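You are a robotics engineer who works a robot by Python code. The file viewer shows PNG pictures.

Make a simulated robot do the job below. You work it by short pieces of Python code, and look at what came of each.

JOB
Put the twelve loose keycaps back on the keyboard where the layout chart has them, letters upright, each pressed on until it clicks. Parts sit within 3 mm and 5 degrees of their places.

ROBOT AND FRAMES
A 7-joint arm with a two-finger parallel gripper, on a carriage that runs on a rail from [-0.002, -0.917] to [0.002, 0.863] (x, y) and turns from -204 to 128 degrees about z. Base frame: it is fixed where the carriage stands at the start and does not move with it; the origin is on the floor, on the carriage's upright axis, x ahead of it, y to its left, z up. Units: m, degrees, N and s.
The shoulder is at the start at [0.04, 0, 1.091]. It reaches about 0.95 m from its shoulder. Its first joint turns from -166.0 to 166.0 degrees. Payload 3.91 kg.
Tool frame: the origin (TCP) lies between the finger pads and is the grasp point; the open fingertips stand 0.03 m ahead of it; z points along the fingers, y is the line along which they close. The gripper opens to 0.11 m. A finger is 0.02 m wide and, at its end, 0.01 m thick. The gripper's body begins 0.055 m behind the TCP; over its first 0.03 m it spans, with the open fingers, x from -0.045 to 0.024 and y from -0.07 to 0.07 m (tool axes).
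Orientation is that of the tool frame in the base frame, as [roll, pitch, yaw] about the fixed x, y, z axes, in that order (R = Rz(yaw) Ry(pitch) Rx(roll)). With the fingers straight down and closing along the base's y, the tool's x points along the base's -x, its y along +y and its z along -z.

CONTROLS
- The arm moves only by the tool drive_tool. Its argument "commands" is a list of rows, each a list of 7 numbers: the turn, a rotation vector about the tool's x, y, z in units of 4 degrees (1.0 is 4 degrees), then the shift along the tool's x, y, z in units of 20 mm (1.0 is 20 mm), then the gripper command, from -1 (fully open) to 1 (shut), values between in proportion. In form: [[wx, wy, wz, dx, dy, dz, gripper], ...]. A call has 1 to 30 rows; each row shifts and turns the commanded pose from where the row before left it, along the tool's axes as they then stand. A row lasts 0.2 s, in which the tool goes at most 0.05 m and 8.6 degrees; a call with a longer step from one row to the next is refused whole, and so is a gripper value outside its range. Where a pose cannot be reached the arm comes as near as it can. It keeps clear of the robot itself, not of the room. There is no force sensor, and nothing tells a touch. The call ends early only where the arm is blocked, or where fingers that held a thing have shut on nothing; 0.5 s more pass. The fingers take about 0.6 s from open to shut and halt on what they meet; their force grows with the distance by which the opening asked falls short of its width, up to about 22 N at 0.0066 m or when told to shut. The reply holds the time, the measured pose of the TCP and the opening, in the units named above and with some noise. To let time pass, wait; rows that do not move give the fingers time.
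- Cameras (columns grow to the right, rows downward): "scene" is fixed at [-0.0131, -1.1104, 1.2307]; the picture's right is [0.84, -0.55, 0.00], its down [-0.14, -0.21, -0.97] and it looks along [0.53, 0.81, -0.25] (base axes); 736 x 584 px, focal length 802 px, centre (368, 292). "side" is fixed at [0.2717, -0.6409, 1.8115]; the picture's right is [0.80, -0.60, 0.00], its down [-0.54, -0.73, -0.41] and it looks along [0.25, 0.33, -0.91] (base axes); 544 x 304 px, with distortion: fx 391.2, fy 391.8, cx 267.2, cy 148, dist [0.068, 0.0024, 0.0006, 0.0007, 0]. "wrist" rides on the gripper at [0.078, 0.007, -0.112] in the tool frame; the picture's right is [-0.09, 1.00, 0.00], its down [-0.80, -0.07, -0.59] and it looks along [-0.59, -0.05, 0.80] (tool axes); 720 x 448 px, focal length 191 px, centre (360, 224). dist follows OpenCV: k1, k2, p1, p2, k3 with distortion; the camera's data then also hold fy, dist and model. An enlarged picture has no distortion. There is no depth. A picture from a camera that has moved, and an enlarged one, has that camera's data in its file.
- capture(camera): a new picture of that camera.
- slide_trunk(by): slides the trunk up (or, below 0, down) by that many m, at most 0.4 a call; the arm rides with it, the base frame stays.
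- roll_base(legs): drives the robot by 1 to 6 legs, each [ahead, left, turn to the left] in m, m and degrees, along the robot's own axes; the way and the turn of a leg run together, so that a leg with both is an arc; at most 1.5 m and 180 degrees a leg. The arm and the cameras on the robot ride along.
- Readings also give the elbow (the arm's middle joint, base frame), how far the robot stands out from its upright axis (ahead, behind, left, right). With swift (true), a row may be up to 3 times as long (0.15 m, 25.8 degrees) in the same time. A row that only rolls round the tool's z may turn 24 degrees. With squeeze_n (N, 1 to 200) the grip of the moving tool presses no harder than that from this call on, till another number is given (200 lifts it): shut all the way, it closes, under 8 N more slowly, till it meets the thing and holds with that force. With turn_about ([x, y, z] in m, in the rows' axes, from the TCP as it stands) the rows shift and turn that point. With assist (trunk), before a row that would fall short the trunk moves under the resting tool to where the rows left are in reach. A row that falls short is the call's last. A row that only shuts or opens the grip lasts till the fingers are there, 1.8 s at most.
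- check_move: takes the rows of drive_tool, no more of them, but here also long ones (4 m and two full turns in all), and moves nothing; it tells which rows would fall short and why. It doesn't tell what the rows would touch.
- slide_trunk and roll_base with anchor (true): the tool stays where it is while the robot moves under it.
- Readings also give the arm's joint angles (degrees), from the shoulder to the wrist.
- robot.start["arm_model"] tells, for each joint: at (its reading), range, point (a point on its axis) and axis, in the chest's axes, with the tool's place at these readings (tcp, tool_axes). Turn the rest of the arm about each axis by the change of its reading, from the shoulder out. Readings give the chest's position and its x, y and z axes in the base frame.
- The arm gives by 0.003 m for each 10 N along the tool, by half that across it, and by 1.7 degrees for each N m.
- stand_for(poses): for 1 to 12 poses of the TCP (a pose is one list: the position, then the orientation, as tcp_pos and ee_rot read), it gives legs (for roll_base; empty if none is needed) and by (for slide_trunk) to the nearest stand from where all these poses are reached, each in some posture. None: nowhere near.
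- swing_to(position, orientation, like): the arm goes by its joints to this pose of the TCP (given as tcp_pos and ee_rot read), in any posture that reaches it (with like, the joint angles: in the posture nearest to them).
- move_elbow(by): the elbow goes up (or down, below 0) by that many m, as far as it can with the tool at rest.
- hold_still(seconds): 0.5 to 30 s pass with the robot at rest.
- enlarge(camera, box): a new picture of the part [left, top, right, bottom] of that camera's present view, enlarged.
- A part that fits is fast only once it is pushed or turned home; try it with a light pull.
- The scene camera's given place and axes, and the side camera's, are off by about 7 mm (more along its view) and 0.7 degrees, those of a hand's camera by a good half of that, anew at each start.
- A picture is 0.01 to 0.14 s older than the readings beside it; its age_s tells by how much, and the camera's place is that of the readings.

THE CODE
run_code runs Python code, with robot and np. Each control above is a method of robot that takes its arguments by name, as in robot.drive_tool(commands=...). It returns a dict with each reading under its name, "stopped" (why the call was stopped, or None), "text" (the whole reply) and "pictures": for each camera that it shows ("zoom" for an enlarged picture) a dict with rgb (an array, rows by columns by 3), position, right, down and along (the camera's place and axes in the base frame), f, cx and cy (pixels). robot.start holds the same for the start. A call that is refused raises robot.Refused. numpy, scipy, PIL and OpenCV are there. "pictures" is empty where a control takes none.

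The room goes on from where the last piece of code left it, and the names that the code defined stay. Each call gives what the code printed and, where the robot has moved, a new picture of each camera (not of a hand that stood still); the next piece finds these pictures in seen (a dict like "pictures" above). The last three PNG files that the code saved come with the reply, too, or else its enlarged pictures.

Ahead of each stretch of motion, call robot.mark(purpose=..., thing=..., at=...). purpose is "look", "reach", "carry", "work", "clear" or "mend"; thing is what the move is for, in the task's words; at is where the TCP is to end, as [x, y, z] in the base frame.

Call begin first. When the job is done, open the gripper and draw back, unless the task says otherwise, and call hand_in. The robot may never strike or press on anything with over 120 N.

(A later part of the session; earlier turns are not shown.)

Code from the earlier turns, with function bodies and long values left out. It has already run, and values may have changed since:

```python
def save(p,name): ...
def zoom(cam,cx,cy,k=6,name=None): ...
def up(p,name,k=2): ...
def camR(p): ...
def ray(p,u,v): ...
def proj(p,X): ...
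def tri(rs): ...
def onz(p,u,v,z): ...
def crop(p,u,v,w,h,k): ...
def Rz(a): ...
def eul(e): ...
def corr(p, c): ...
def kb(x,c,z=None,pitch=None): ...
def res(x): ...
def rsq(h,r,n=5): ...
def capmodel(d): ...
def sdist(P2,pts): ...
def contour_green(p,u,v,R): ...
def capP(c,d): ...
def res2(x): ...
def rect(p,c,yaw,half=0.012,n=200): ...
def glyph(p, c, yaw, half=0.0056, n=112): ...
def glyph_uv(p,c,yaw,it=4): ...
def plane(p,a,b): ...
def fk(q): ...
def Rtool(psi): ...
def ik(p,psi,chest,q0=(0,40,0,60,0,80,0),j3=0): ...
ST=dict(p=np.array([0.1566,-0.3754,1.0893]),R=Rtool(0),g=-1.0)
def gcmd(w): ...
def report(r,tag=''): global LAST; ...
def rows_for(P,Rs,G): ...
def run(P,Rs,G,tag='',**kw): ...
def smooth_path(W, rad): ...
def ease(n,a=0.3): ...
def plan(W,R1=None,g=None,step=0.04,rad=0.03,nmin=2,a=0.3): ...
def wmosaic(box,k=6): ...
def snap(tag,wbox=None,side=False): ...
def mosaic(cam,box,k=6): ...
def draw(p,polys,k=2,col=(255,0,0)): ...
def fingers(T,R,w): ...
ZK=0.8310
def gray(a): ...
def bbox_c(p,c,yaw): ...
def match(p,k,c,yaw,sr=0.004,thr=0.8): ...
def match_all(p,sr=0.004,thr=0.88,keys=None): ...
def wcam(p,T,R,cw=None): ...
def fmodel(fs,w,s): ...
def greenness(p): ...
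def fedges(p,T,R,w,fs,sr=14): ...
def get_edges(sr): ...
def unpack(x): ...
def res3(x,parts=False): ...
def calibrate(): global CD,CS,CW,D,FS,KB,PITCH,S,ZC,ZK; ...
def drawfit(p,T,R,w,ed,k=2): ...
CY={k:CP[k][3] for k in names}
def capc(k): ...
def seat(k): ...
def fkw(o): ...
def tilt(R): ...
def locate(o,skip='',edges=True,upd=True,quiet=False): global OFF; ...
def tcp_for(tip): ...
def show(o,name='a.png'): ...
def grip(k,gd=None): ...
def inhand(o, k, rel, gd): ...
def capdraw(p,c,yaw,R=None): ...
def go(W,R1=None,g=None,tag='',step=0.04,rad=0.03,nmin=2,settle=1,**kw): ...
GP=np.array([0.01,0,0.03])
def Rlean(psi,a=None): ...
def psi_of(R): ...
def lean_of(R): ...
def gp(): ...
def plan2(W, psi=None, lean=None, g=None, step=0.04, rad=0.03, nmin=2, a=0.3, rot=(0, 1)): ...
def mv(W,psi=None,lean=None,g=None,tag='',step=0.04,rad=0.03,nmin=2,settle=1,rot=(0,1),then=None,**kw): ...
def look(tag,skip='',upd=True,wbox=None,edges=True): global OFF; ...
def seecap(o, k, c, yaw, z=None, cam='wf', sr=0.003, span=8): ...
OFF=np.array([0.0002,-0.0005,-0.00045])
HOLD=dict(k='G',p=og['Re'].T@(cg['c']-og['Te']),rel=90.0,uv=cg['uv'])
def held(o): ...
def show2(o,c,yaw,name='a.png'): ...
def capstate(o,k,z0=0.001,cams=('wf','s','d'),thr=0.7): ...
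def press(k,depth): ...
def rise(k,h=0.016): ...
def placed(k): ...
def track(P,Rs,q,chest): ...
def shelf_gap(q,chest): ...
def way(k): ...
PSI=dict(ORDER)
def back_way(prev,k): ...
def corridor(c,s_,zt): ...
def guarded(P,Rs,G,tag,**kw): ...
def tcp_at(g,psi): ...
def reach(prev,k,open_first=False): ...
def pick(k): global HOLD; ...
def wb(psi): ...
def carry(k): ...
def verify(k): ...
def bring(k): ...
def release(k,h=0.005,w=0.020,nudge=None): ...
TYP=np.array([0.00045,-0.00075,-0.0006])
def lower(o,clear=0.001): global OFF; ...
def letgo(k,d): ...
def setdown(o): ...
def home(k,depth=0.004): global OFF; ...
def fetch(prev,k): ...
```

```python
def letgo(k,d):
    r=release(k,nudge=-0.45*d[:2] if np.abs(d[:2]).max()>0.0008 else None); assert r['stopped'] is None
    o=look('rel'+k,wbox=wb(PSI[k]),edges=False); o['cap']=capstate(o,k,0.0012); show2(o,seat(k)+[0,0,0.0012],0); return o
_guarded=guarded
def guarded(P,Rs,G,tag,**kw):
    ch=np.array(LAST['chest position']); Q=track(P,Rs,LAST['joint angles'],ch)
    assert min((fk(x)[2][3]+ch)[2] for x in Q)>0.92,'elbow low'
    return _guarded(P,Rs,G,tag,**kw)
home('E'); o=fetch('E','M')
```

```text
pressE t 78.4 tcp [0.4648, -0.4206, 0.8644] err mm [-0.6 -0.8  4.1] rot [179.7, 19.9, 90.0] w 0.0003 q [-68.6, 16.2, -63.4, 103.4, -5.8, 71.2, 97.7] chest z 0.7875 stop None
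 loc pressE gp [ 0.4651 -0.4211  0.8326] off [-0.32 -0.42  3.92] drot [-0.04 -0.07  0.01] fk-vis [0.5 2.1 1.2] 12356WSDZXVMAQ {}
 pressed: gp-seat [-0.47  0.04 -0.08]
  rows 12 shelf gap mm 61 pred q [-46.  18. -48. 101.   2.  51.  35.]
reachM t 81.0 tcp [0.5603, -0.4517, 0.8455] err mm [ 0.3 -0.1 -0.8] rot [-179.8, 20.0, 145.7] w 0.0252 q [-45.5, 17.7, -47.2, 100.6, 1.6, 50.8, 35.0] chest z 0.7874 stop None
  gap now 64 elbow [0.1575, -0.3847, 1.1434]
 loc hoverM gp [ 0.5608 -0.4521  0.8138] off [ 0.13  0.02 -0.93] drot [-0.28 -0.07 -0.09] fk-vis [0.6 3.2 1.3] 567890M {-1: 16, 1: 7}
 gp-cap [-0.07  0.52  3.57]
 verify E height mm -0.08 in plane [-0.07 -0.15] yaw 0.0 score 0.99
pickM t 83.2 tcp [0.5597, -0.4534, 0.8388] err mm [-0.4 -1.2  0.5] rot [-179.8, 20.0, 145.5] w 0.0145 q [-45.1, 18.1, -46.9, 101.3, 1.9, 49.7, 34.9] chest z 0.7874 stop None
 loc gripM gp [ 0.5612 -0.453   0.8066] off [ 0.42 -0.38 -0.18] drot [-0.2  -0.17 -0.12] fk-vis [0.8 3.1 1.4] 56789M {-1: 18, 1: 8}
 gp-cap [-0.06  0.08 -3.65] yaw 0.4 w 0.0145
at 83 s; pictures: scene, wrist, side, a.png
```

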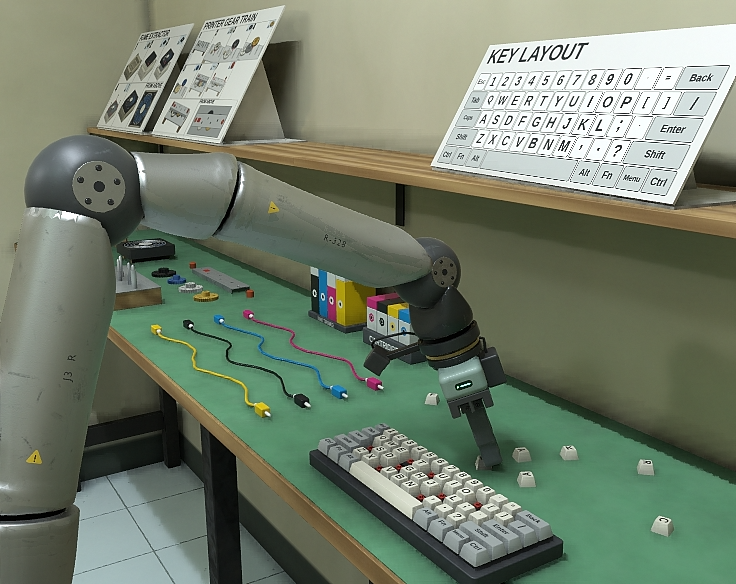

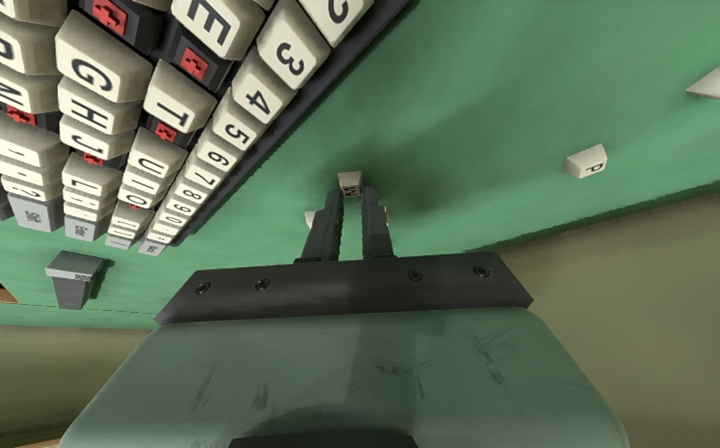

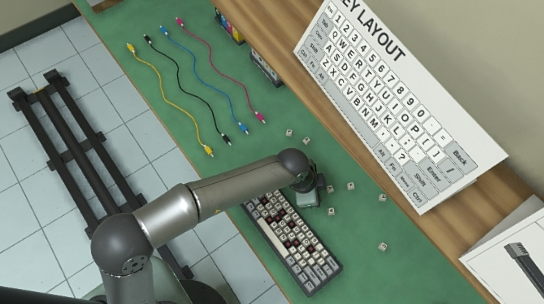

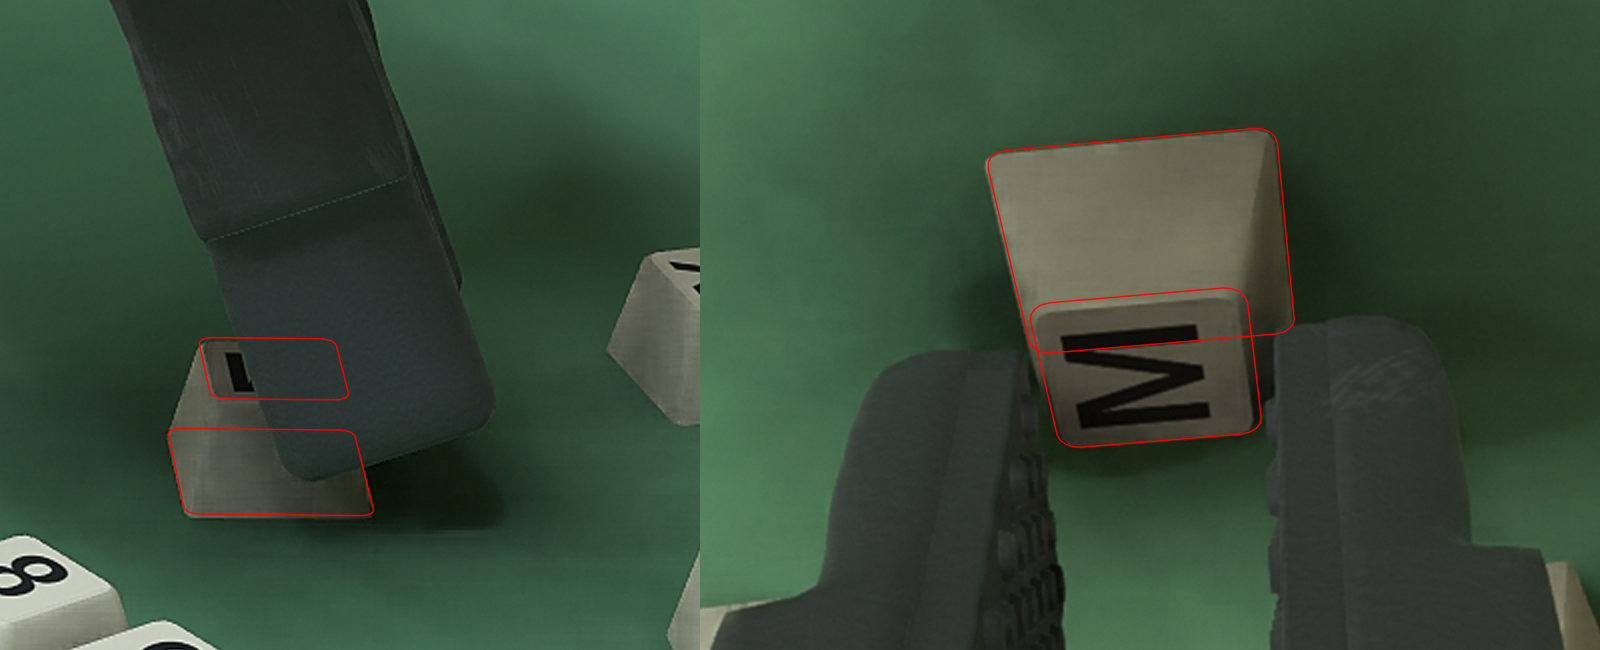

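```python
GD=0.0046; o=bring('M')
```

```text
rows 24 shelf gap mm 66 pred q [ -24.    4.  -43.  109.   22.   76. -116.]
carryM t 88.1 tcp [0.4271, -0.513, 0.8737] err mm [-0.1 -0.7  0.5] rot [-180.0, 20.0, -90.1] w 0.0146 q [-21.2, 3.7, -39.5, 108.8, 21.8, 76.0, -115.2] chest z 0.7874 stop None
  gap now 121 elbow [0.0992, -0.4693, 1.1656]
 loc overSeatM gp [ 0.4266 -0.5124  0.8415] off [-0.58 -1.   -0.09] drot [-0.03 -0.06 -0.11] fk-vis [0.7 2.9 1.2] 567890UO[SL;V?PB {}
 held M drift px [ 1.1 -1.1] pred-seat [-0.67 -0.91 12.49] seen-seat [-0.84 -1.09 12.49] yaw 0.6 score 0.9
lowerM t 88.9 tcp [0.4278, -0.5126, 0.8647] err mm [ 0.5 -1.1 -0.9] rot [-180.0, 20.0, -90.1] w 0.0146 q [-21.0, 4.2, -39.4, 109.7, 22.3, 74.8, -115.9] chest z 0.7874 stop None
 loc lowM gp [ 0.4271 -0.5117  0.833 ] off [-0.23 -1.12 -1.06] drot [-0.02 -0.09 -0.13] fk-vis [1.  2.8 1.5] 567890UO[SL;VN?B {}
 held M drift px [ 1.2 -1.1] pred-seat [-0.17 -0.24  3.93] seen-seat [-0.35 -0.43  3.93] yaw 0.6 score 0.89
releaseM t 89.9 tcp [0.4269, -0.5126, 0.8699] err mm [-0.6 -1.5 -0.5] rot [-180.0, 20.0, -90.1] w 0.0196 q [-21.0, 3.9, -39.3, 109.2, 22.0, 75.4, -115.5] chest z 0.7874 stop None
 loc relM gp [ 0.4271 -0.5119  0.8375] off [-0.45 -1.65 -1.28] drot [-0.06 -0.09 -0.15] fk-vis [0.8 2.8 1.6] 67890UIO[SDL;ZXVN?B {}
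 cap M not matched
 cap M from seat mm [-0.06  0.35  1.15] miss [0. 0.] {'wf': (0.5, 0.87), 's': (0.6, 0.88)}
at 90 s; pictures: scene, wrist, side, b.png, a.png
```

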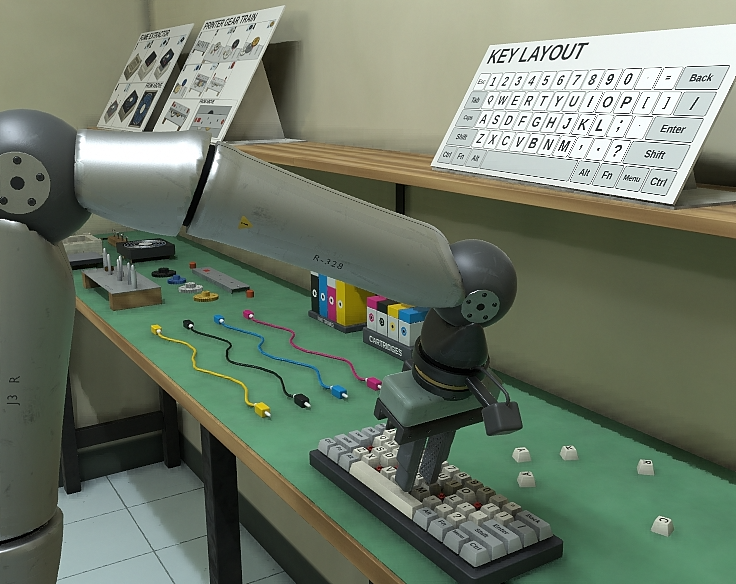

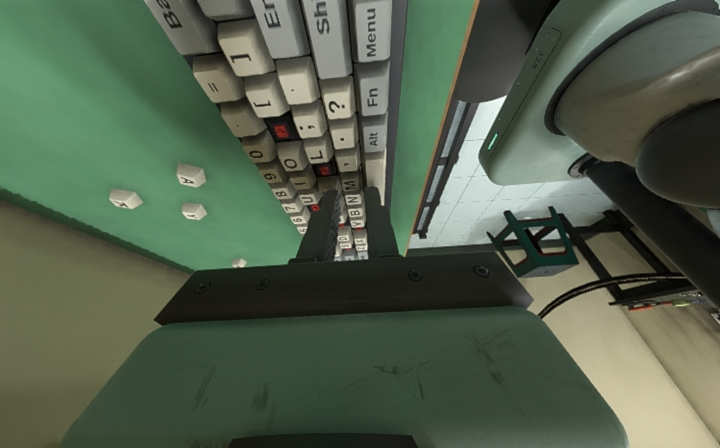

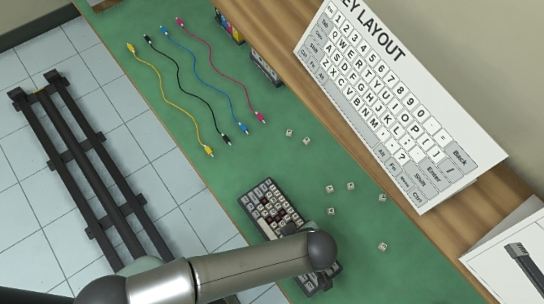

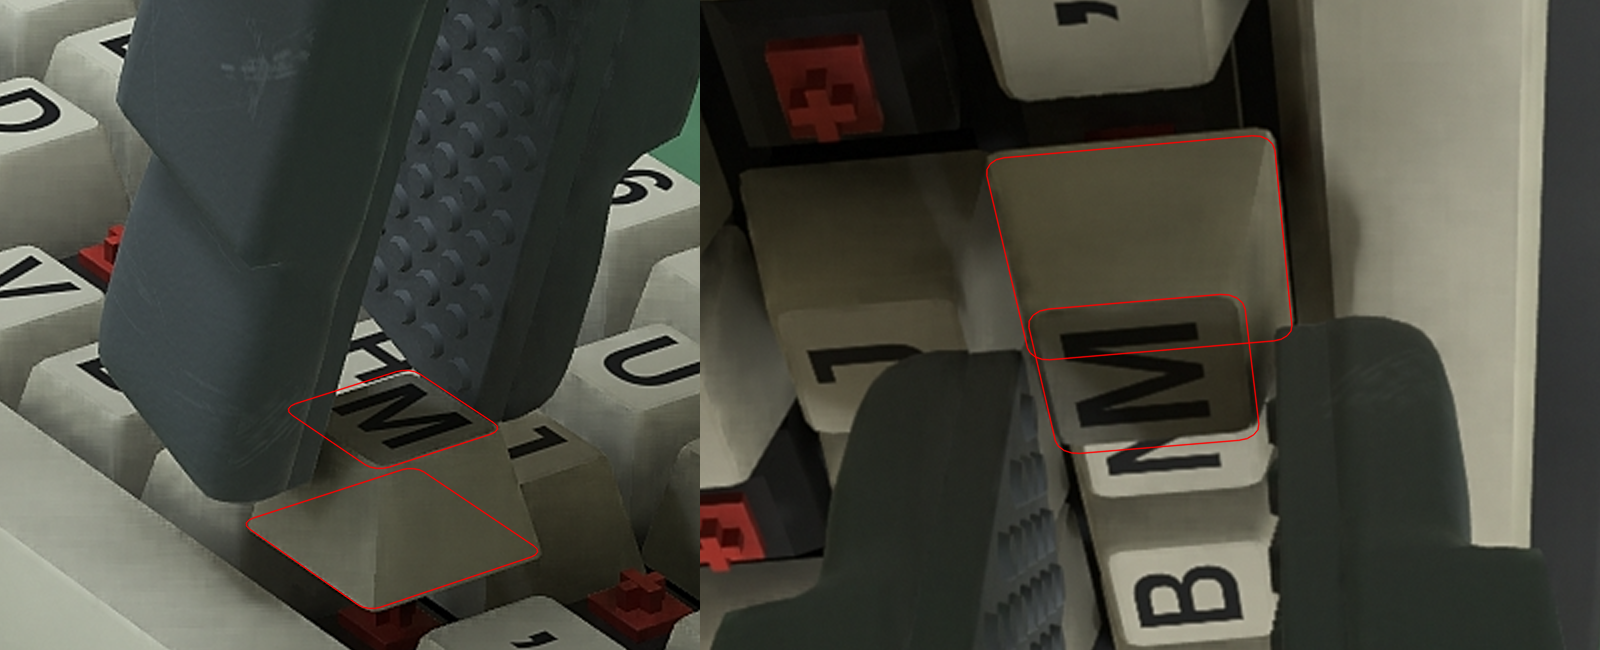

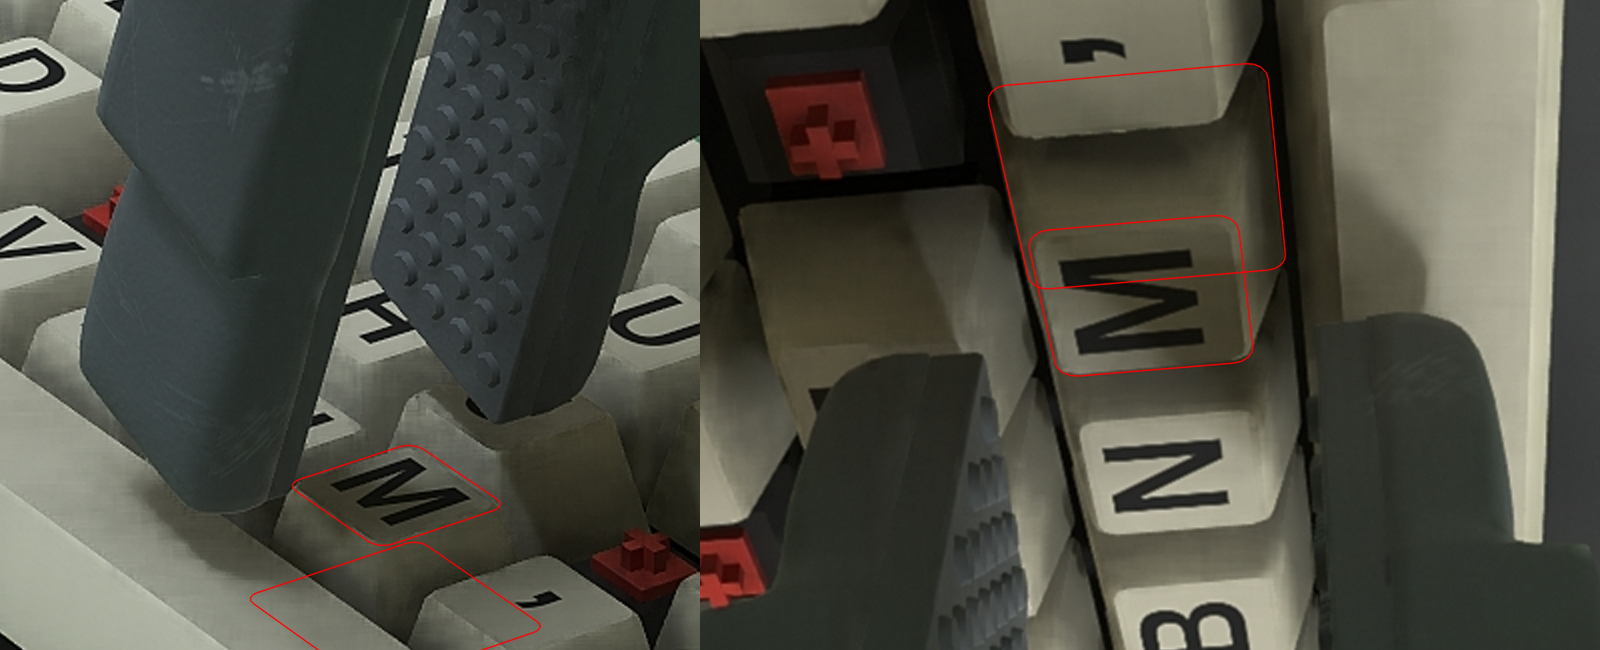

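```python
def lower(o,clear=0.0011):
    global OFF
    k=HOLD['k']; c=o['Te']+o['Re']@HOLD['p']; d=seat(k)-c; tgt=np.r_[o['gp'][:2]+d[:2],ZK+clear]
    OFF=np.r_[0.5*(OFF+TYP)[:2],min(-0.0008,OFF[2])]
    return mv([tgt],tag='lower'+k,step=0.004,nmin=3,settle=1)
home('M'); o=fetch('M','A')
```

```text
pressM t 92.3 tcp [0.428, -0.5115, 0.8645] err mm [ 0.7 -0.5  4.2] rot [-179.9, 20.0, -90.1] w 0.0001 q [-20.8, 4.3, -39.3, 109.7, 22.4, 74.7, -116.0] chest z 0.7875 stop None
 loc pressM gp [ 0.4271 -0.512   0.8327] off [-0.25 -1.78  4.05] drot [-0.   -0.12 -0.14] fk-vis [1.2 2.6 1.2] 34567890TUIO[L;? {}
 pressed: gp-seat [-0.25 -0.58  0.05]
  rows 9 shelf gap mm 36 pred q [-18.  23. -40.  92.  37.  70. -92.]
reachA t 94.3 tcp [0.5732, -0.5121, 0.8463] err mm [-0.1 -2.  -0. ] rot [179.9, 20.3, -120.7] w 0.025 q [-21.4, 24.5, -44.8, 91.8, 39.4, 71.2, -93.2] chest z 0.7858 stop None
  gap now 41 elbow [0.2176, -0.4266, 1.1229]
 loc hoverA gp [ 0.5736 -0.5111  0.8134] off [-0.16 -1.76 -1.31] drot [ 0.25 -0.13 -0.02] fk-vis [1.2 3.6 1. ] 123456789WYARQ {-1: 37, 1: 31}
 gp-cap [-0.36 -1.26  3.19]
 verify M height mm -0.05 in plane [-0.1  -0.05] yaw 0.5 score 0.98
pickA t 96.1 tcp [0.573, -0.5089, 0.8392] err mm [-0.7 -0.1  0.7] rot [179.8, 20.2, -120.6] w 0.0141 q [-21.5, 24.7, -44.5, 92.6, 39.7, 70.1, -93.5] chest z 0.7858 stop None
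 loc gripA gp [ 0.5739 -0.5087  0.8063] off [-0.2  -0.62 -0.58] drot [ 0.24 -0.2   0.01] fk-vis [1.5 3.1 1.3] 123456789YKR {-1: 19, 1: 29}
 gp-cap [ 0.6   0.78 -3.86] yaw -2.0 w 0.0141
at 96 s; pictures: scene, wrist, side, a.png
```

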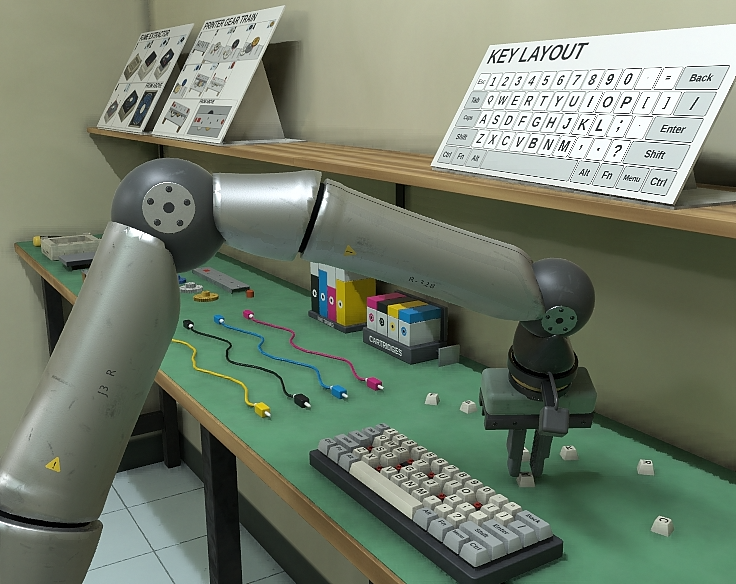

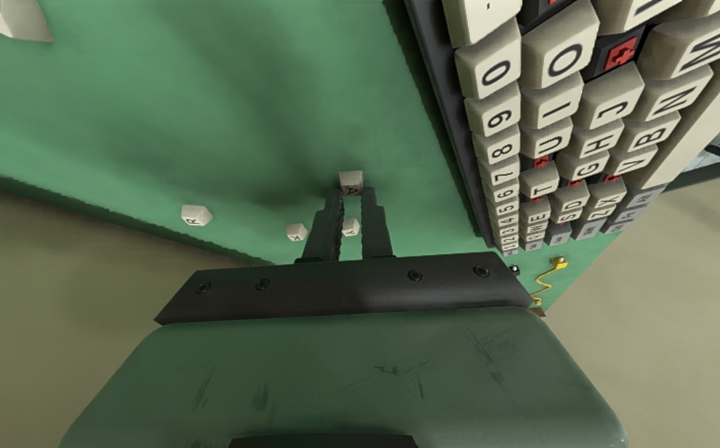

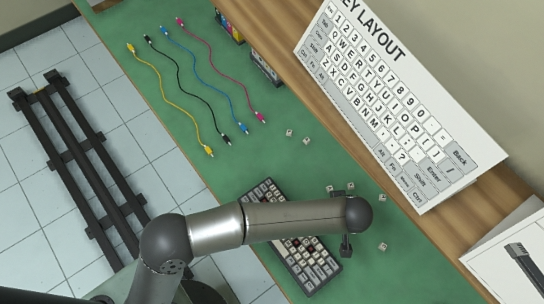

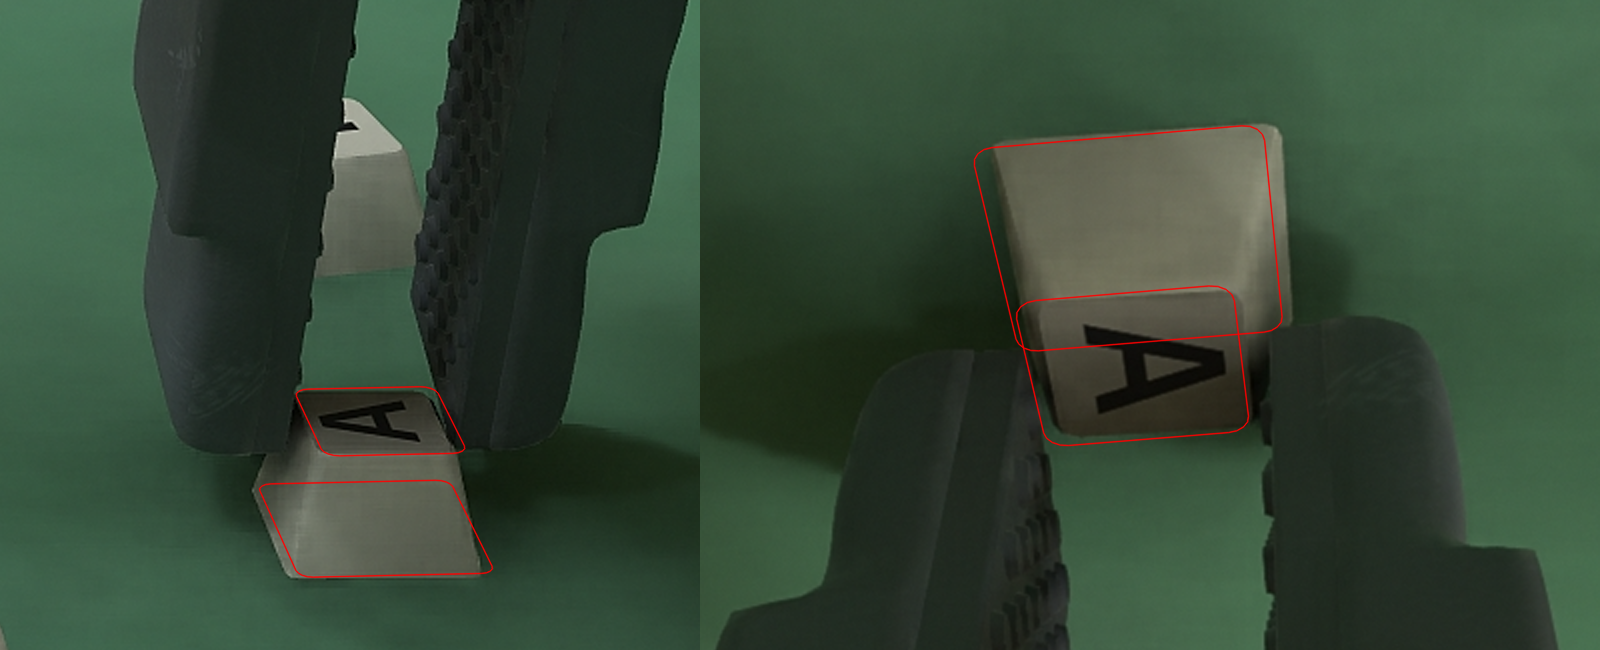

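```python
_pick=pick
def pick(k):
    global OFF
    OFF=0.3*OFF+0.7*np.array([0.0001,-0.0005,-0.0004])
    return _pick(k)
HOLD['rel']-=1.5; PSI['A']=-88.6
o=bring('A')
```

```text
rows 28 shelf gap mm 40 pred q [-87.  32. -91. 104.  13.  75.  82.]
carryA t 101.8 tcp [0.4464, -0.3861, 0.8732] err mm [-0.4 -1.  -0.4] rot [-179.8, 20.1, 91.6] w 0.014 q [-86.4, 34.6, -92.0, 103.8, 15.1, 75.5, 79.5] chest z 0.7858 stop None
  gap now 104 elbow [0.0916, -0.2533, 1.0982]
 loc overSeatA gp [ 0.4467 -0.3862  0.8414] off [-0.12 -0.22 -0.64] drot [-0.16  0.12  0.07] fk-vis [0.5 2.1 0.5] 12345DQM {}
 held A drift px [-1.4 -1.6] pred-seat [ 0.13  2.51 12.54] seen-seat [-0.02  2.8  12.54] yaw 0.2 score 0.85
lowerA t 102.9 tcp [0.4444, -0.3884, 0.8657] err mm [-2.  -1.  -0.5] rot [-179.8, 20.1, 91.6] w 0.014 q [-86.3, 34.7, -91.7, 105.0, 15.3, 74.2, 79.3] chest z 0.7858 stop None
 loc lowA gp [ 0.4457 -0.3888  0.8337] off [-0.65 -0.54 -0.85] drot [-0.11  0.19  0.09] fk-vis [0.6 2.  0.5] 12345NQM {}
 held A drift px [-1.4 -1.6] pred-seat [-0.81 -0.06  4.91] seen-seat [-0.96  0.24  4.91] yaw 0.2 score 0.85
releaseA t 104.0 tcp [0.4461, -0.3874, 0.8694] err mm [-1.2 -1.1 -0.7] rot [-179.9, 20.1, 91.6] w 0.0201 q [-86.2, 34.7, -91.8, 104.3, 15.2, 74.9, 79.4] chest z 0.7858 stop None
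 loc relA gp [ 0.4467 -0.3874  0.8375] off [-0.58 -0.2  -1.02] drot [-0.17  0.1   0.12] fk-vis [0.6 1.6 0.7] 123SDHJNGBM {}
 cap A from seat mm [0.25 0.24 1.22] miss [0.03 0.03] {'wf': (0.3, 0.83), 'd': (0.4, 0.86)}
at 104 s; pictures: scene, wrist, side, b.png, a.png
```

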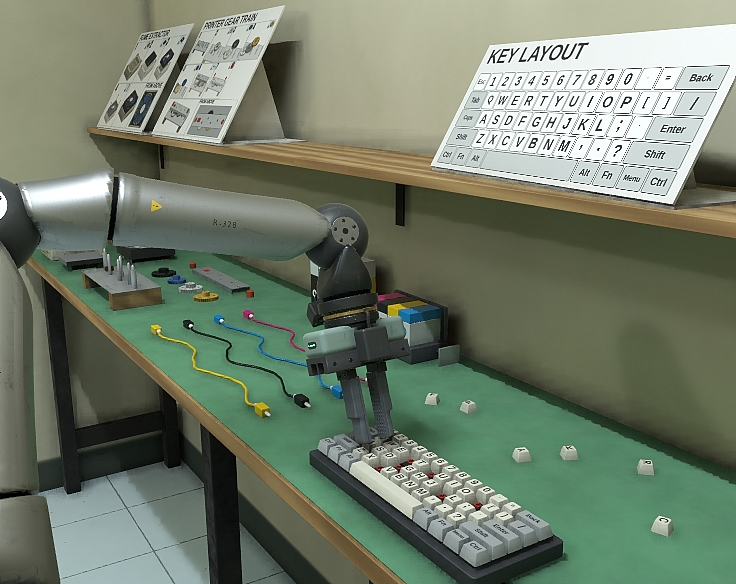

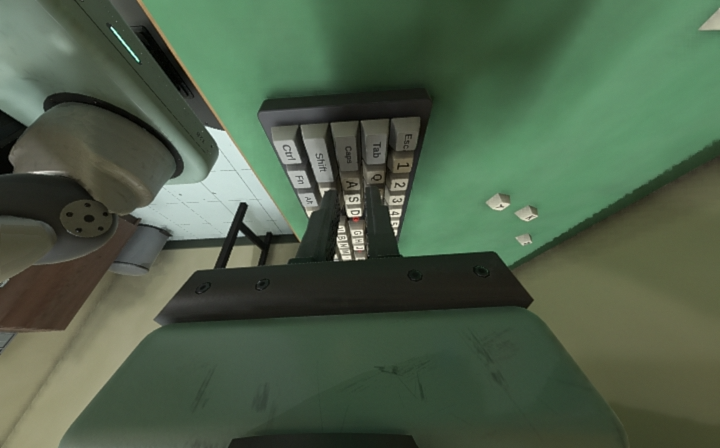

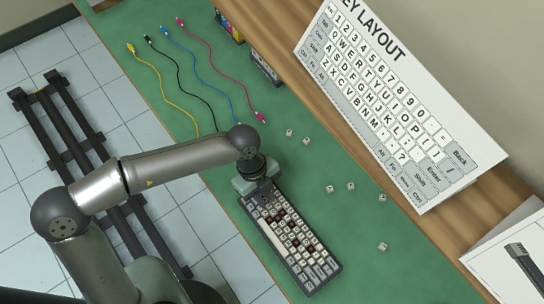

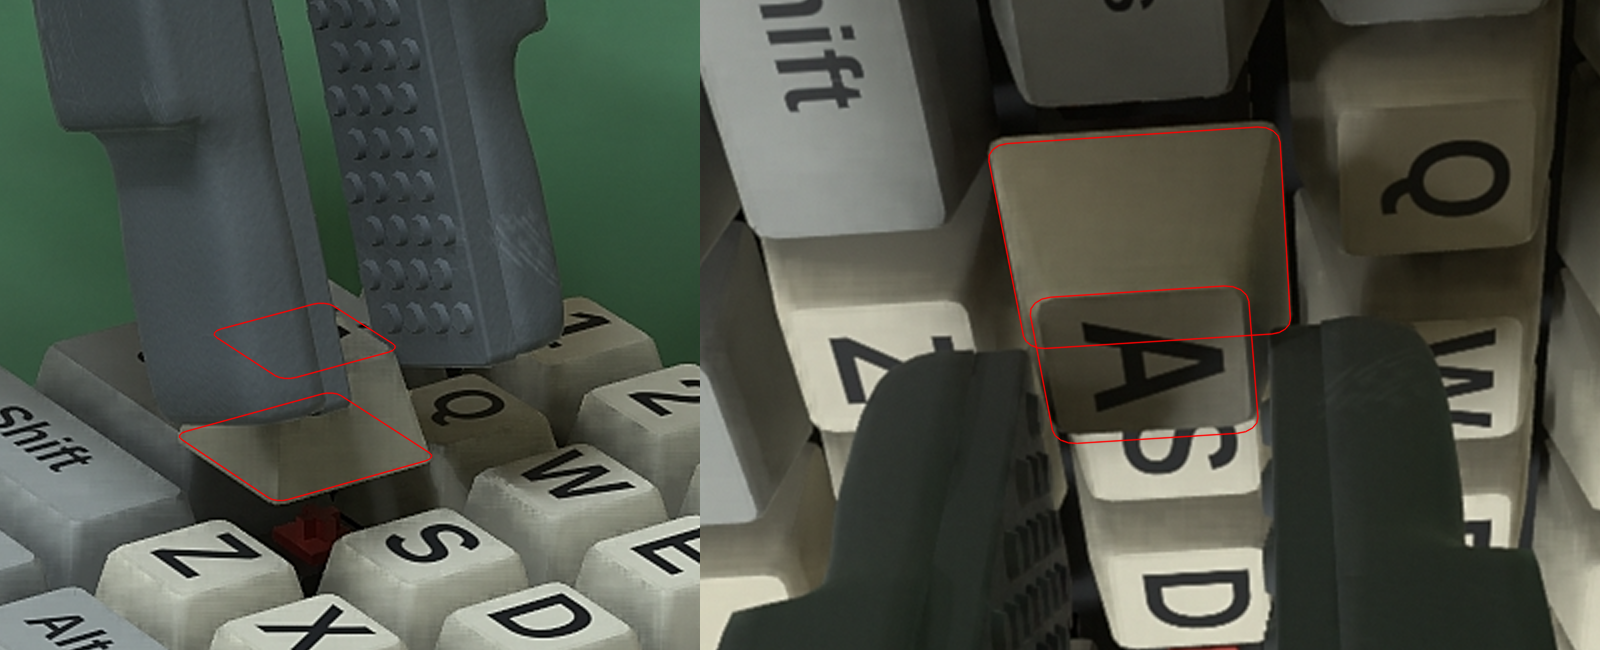

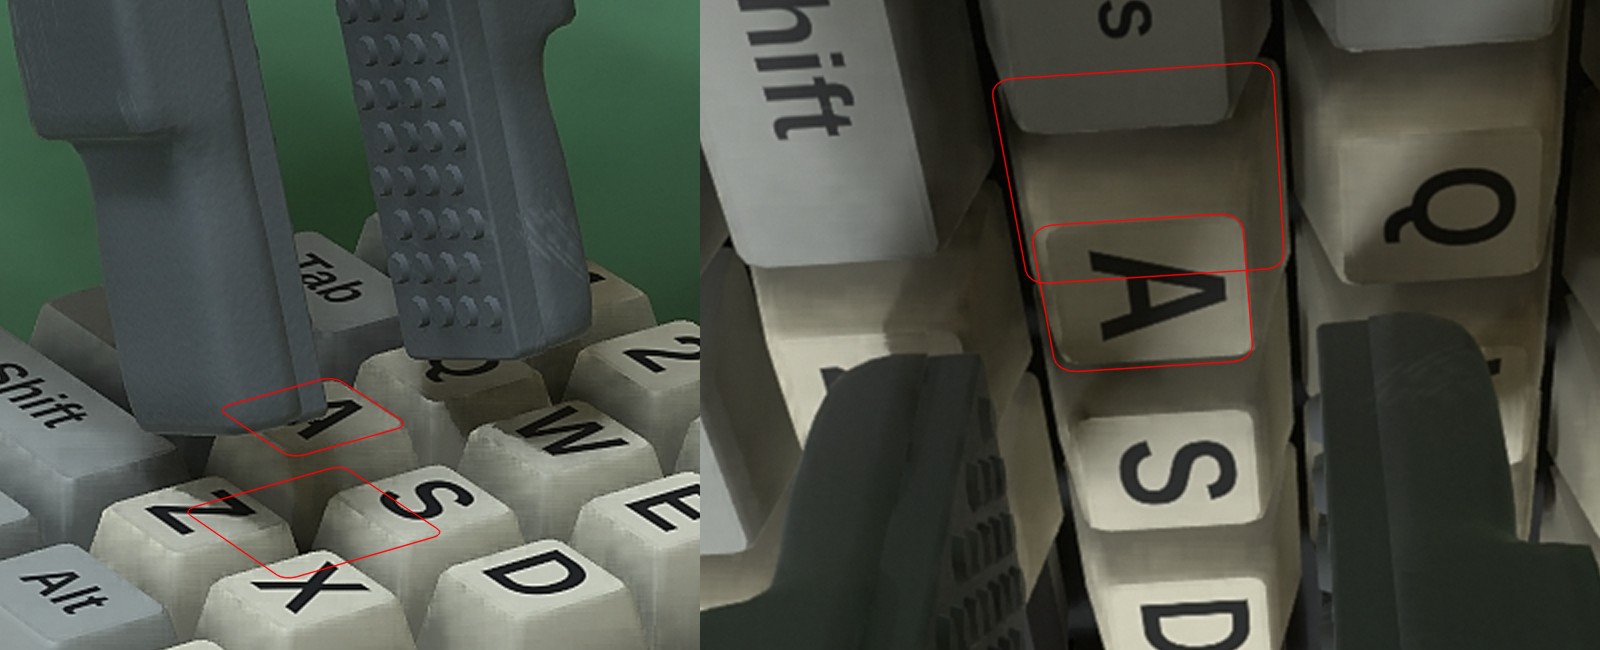

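```python
TYP=np.array([0.0,-0.0006,-0.0006])
home('A'); o=fetch('A','C')
```

```text
pressA t 106.4 tcp [0.4459, -0.3866, 0.864] err mm [-1.  -0.1  3.7] rot [-180.0, 20.1, 91.5] w 0.0 q [-86.1, 34.9, -91.5, 105.0, 15.5, 74.0, 79.4] chest z 0.7859 stop None
 loc pressA gp [ 0.4462 -0.3879  0.8327] off [-0.69 -0.59  4.02] drot [-0.14  0.02  0.09] fk-vis [0.8 1.7 0.2] 12345678Q {}
 pressed: gp-seat [-0.4  -0.19  0.02]
  rows 16 shelf gap mm 14 pred q [-24.  41. -62.  78.  24.  65.  38.]
reachC t 109.9 tcp [0.6183, -0.6543, 0.8462] err mm [ 0.3 -0.1 -0.1] rot [179.6, 20.1, 108.9] w 0.0252 q [-23.7, 40.8, -61.5, 78.0, 23.6, 65.1, 37.7] chest z 0.7861 stop None
  gap now 22 elbow [0.2896, -0.3919, 1.0604]
 loc hoverC gp [ 0.6184 -0.6559  0.8144] off [ 0.13 -0.85 -0.32] drot [-0.  0. -0.] fk-vis [1.3 3.  0.5] C {1: 12}
 gp-cap [-0.07 -0.35  4.18]
 verify A height mm -0.0 in plane [-0.02  0.01] yaw 0.2 score 0.99
pickC t 112.1 tcp [0.6186, -0.6551, 0.8377] err mm [ 0.5 -1.   0.1] rot [179.7, 20.0, 109.0] w 0.0148 q [-23.8, 41.2, -61.2, 79.0, 23.8, 63.9, 37.7] chest z 0.7861 stop None
 loc gripC gp [ 0.6184 -0.6558  0.8051] off [ 0.03 -0.93 -0.86] drot [-0.  0. -0.] fk-vis [1.4 3.  0.4]  {1: 11}
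 gp-cap [-0.05 -0.27 -5.08] yaw -0.9 w 0.0148
at 112 s; pictures: scene, wrist, side, a.png
```

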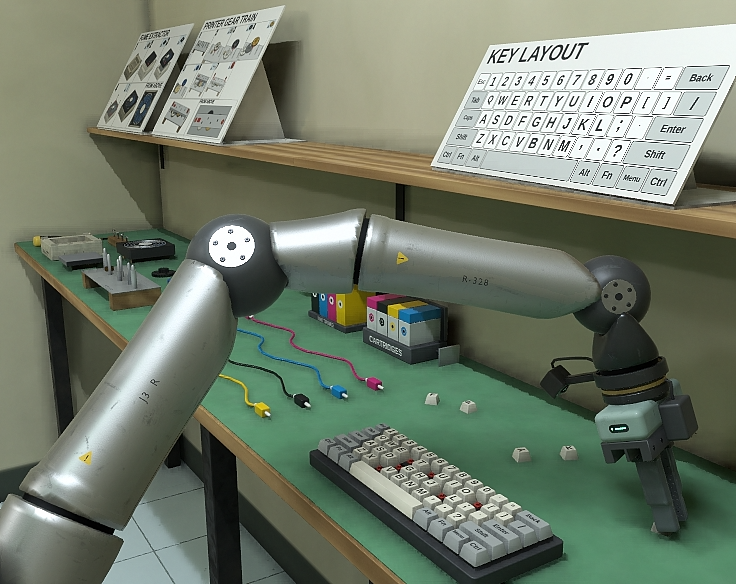

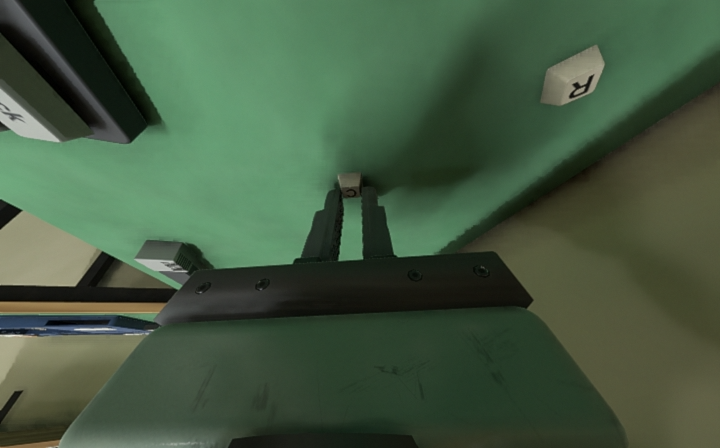

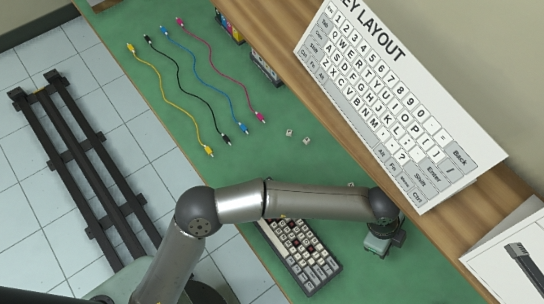

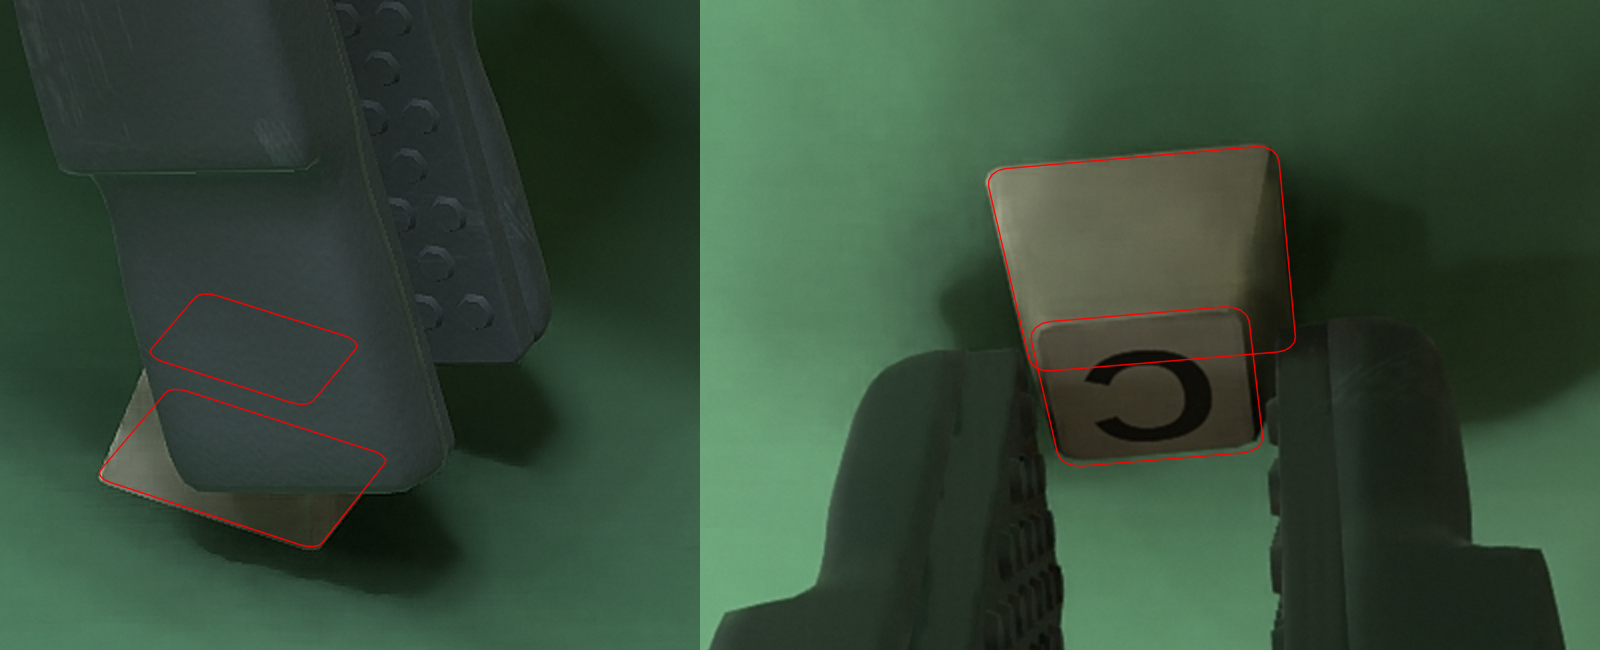

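```python
o=bring('C')
```

```text
rows 19 shelf gap mm 15 pred q [-69. -19. -52. 122. -26.  52.  29.]
carryC t 116.0 tcp [0.4266, -0.4359, 0.873] err mm [ 0.1 -1.2  0.3] rot [180.0, 20.2, -179.9] w 0.0148 q [-69.0, -18.5, -51.9, 122.4, -25.7, 51.8, 28.7] chest z 0.7857 stop None
  gap now 191 elbow [0.0329, -0.5703, 1.1535]
 loc overSeatC gp [ 0.427  -0.4357  0.8399] off [-0.37 -1.09 -1.13] drot [-0.19 -0.26  0.07] fk-vis [1.1 2.4 0.4] 12890=WUIO[]SHJL;ZXVN?FYQBMA {}
 held C drift px [-0.2 -0.4] pred-seat [-0.74 -0.33 12.32] seen-seat [-0.82 -0.35 12.32] yaw -0.3 score 0.97
lowerC t 116.9 tcp [0.4275, -0.4359, 0.867] err mm [ 0.4 -1.3  0.5] rot [180.0, 20.2, -179.9] w 0.0148 q [-68.9, -18.1, -52.3, 123.1, -25.6, 50.8, 28.7] chest z 0.7857 stop None
 loc lowC gp [ 0.427  -0.4358  0.8341] off [-0.95 -1.18 -0.82] drot [-0.22 -0.22  0.02] fk-vis [0.9 1.8 0.4] 12890=WUIO[]SHJL;ZXN?YQBMA {}
 held C drift px [-0.2 -0.5] pred-seat [-0.76 -0.33  6.49] seen-seat [-0.84 -0.35  6.49] yaw -0.5 score 0.97
releaseC t 118.0 tcp [0.4274, -0.4354, 0.8704] err mm [-0.2 -1.3  0.3] rot [180.0, 20.2, -179.9] w 0.0199 q [-68.9, -18.0, -52.2, 122.5, -25.3, 51.2, 28.5] chest z 0.7857 stop None
 loc relC gp [ 0.4281 -0.4354  0.8372] off [-0.38 -1.36 -1.3 ] drot [-0.21 -0.23  0.02] fk-vis [1.4 2.2 0.8] 125890=UIO[]SHJL;ZXVN?YQBMA {}
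 cap C not matched
 cap C from seat mm [-0.24  0.31  1.19] miss [0.01 0.01] {'wf': (-0.3, 0.99), 's': (-0.1, 0.98)}
at 118 s; pictures: scene, wrist, side, b.png, a.png
```

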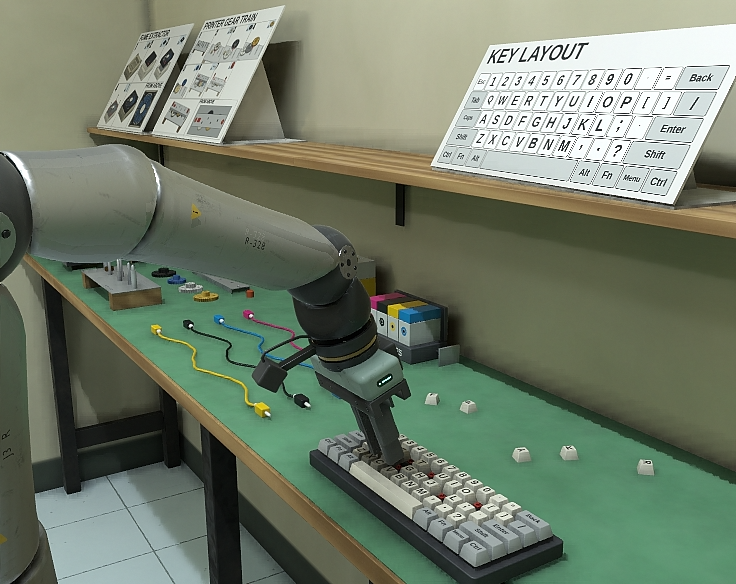

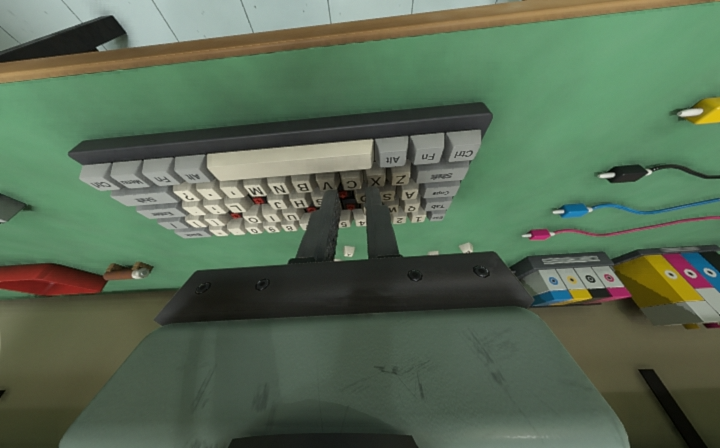

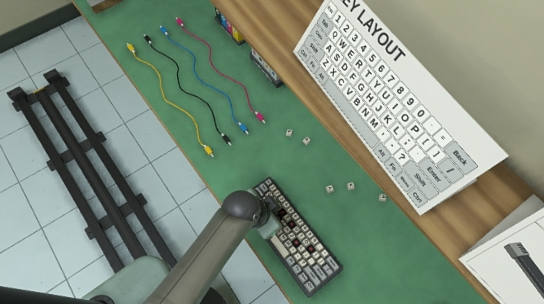

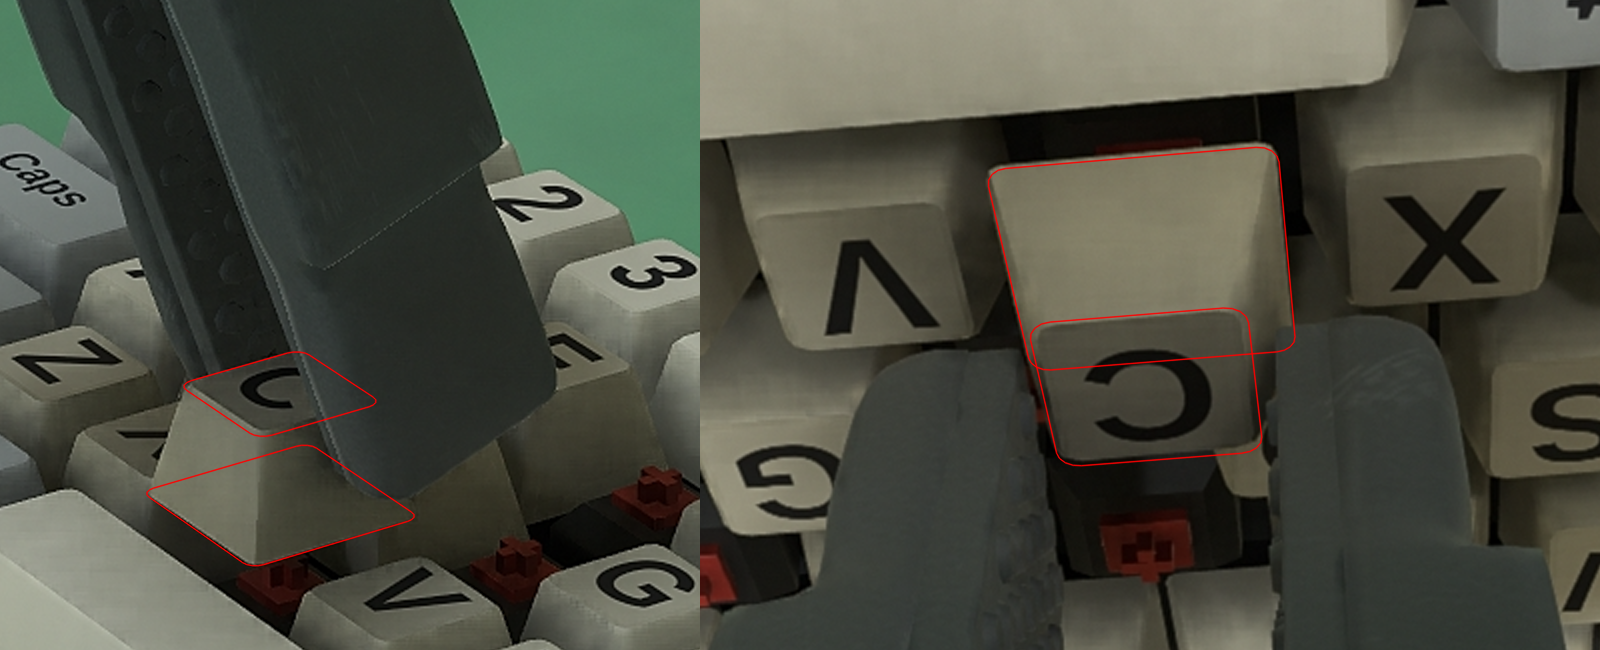

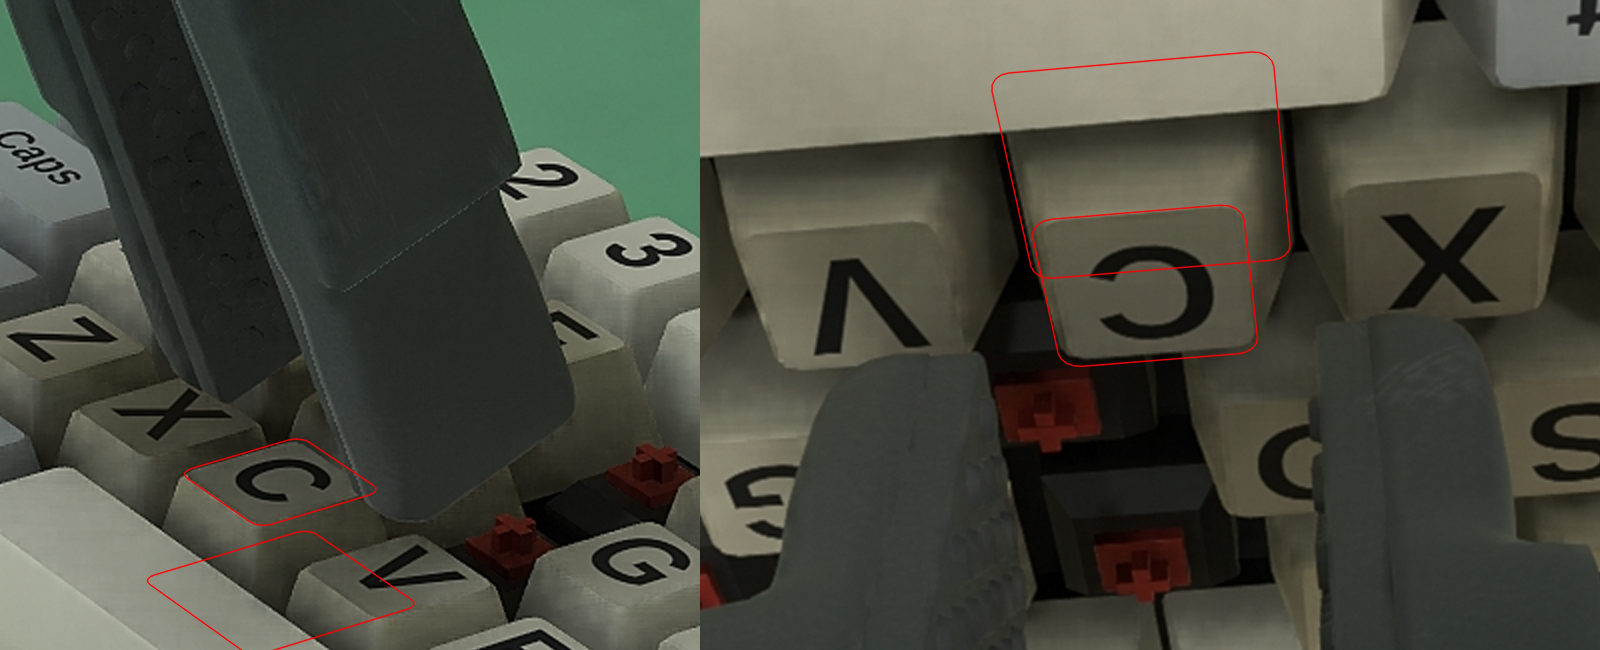

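```python
TYP=np.array([-0.0004,-0.0008,-0.0006])
home('C'); o=fetch('C','F')
```

```text
pressC t 120.4 tcp [0.427, -0.4358, 0.8642] err mm [-0.  -1.6  3.9] rot [-180.0, 20.8, 180.0] w 0.0 q [-68.5, -17.9, -52.2, 123.4, -25.6, 49.8, 28.7] chest z 0.7858 stop None
 loc pressC gp [ 0.4282 -0.4355  0.8327] off [ 0.31 -1.28  4.  ] drot [-0.09 -0.7   0.02] fk-vis [1.4 1.5 0.5] 1237890=WUIO[]SHJL;ZXVN?GQBMA {}
 pressed: gp-seat [ 0.7 -0.2 -0. ]
  rows 14 shelf gap mm 18 pred q [-49.  35. -52.  80.  43.  64. -48.]
reachF t 123.6 tcp [0.6303, -0.2622, 0.846] err mm [ 0.9 -0.3 -0.3] rot [179.9, 20.2, -140.0] w 0.0248 q [-47.7, 34.1, -48.7, 80.5, 40.7, 62.4, -47.3] chest z 0.7858 stop None
  gap now 27 elbow [0.2188, -0.3135, 1.0862]
 loc hoverF gp [ 0.6302 -0.2623  0.8133] off [ 0.19 -0.98 -1.35] drot [0.03 0.01 0.05] fk-vis [0.1 3.4 0. ] FP {-1: 9, 1: 27}
 gp-cap [-0.01 -0.48  3.15]
 verify C height mm -0.02 in plane [-0.03 -0.04] yaw 0.3 score 0.99
pickF t 125.3 tcp [0.629, -0.2631, 0.8373] err mm [-0.5 -1.3 -0.6] rot [-180.0, 20.0, -140.1] w 0.0146 q [-47.6, 34.2, -48.3, 81.3, 40.9, 61.4, -47.7] chest z 0.7858 stop None
 loc gripF gp [ 0.6301 -0.2622  0.806 ] off [-0.02 -0.96 -0.29] drot [-0.11 -0.04  0.05] fk-vis [0.4 2.8 1. ] FP {1: 18}
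 gp-cap [-0.26 -0.31 -4.2 ] yaw 0.5 w 0.0146
at 125 s; pictures: scene, wrist, side, a.png
```

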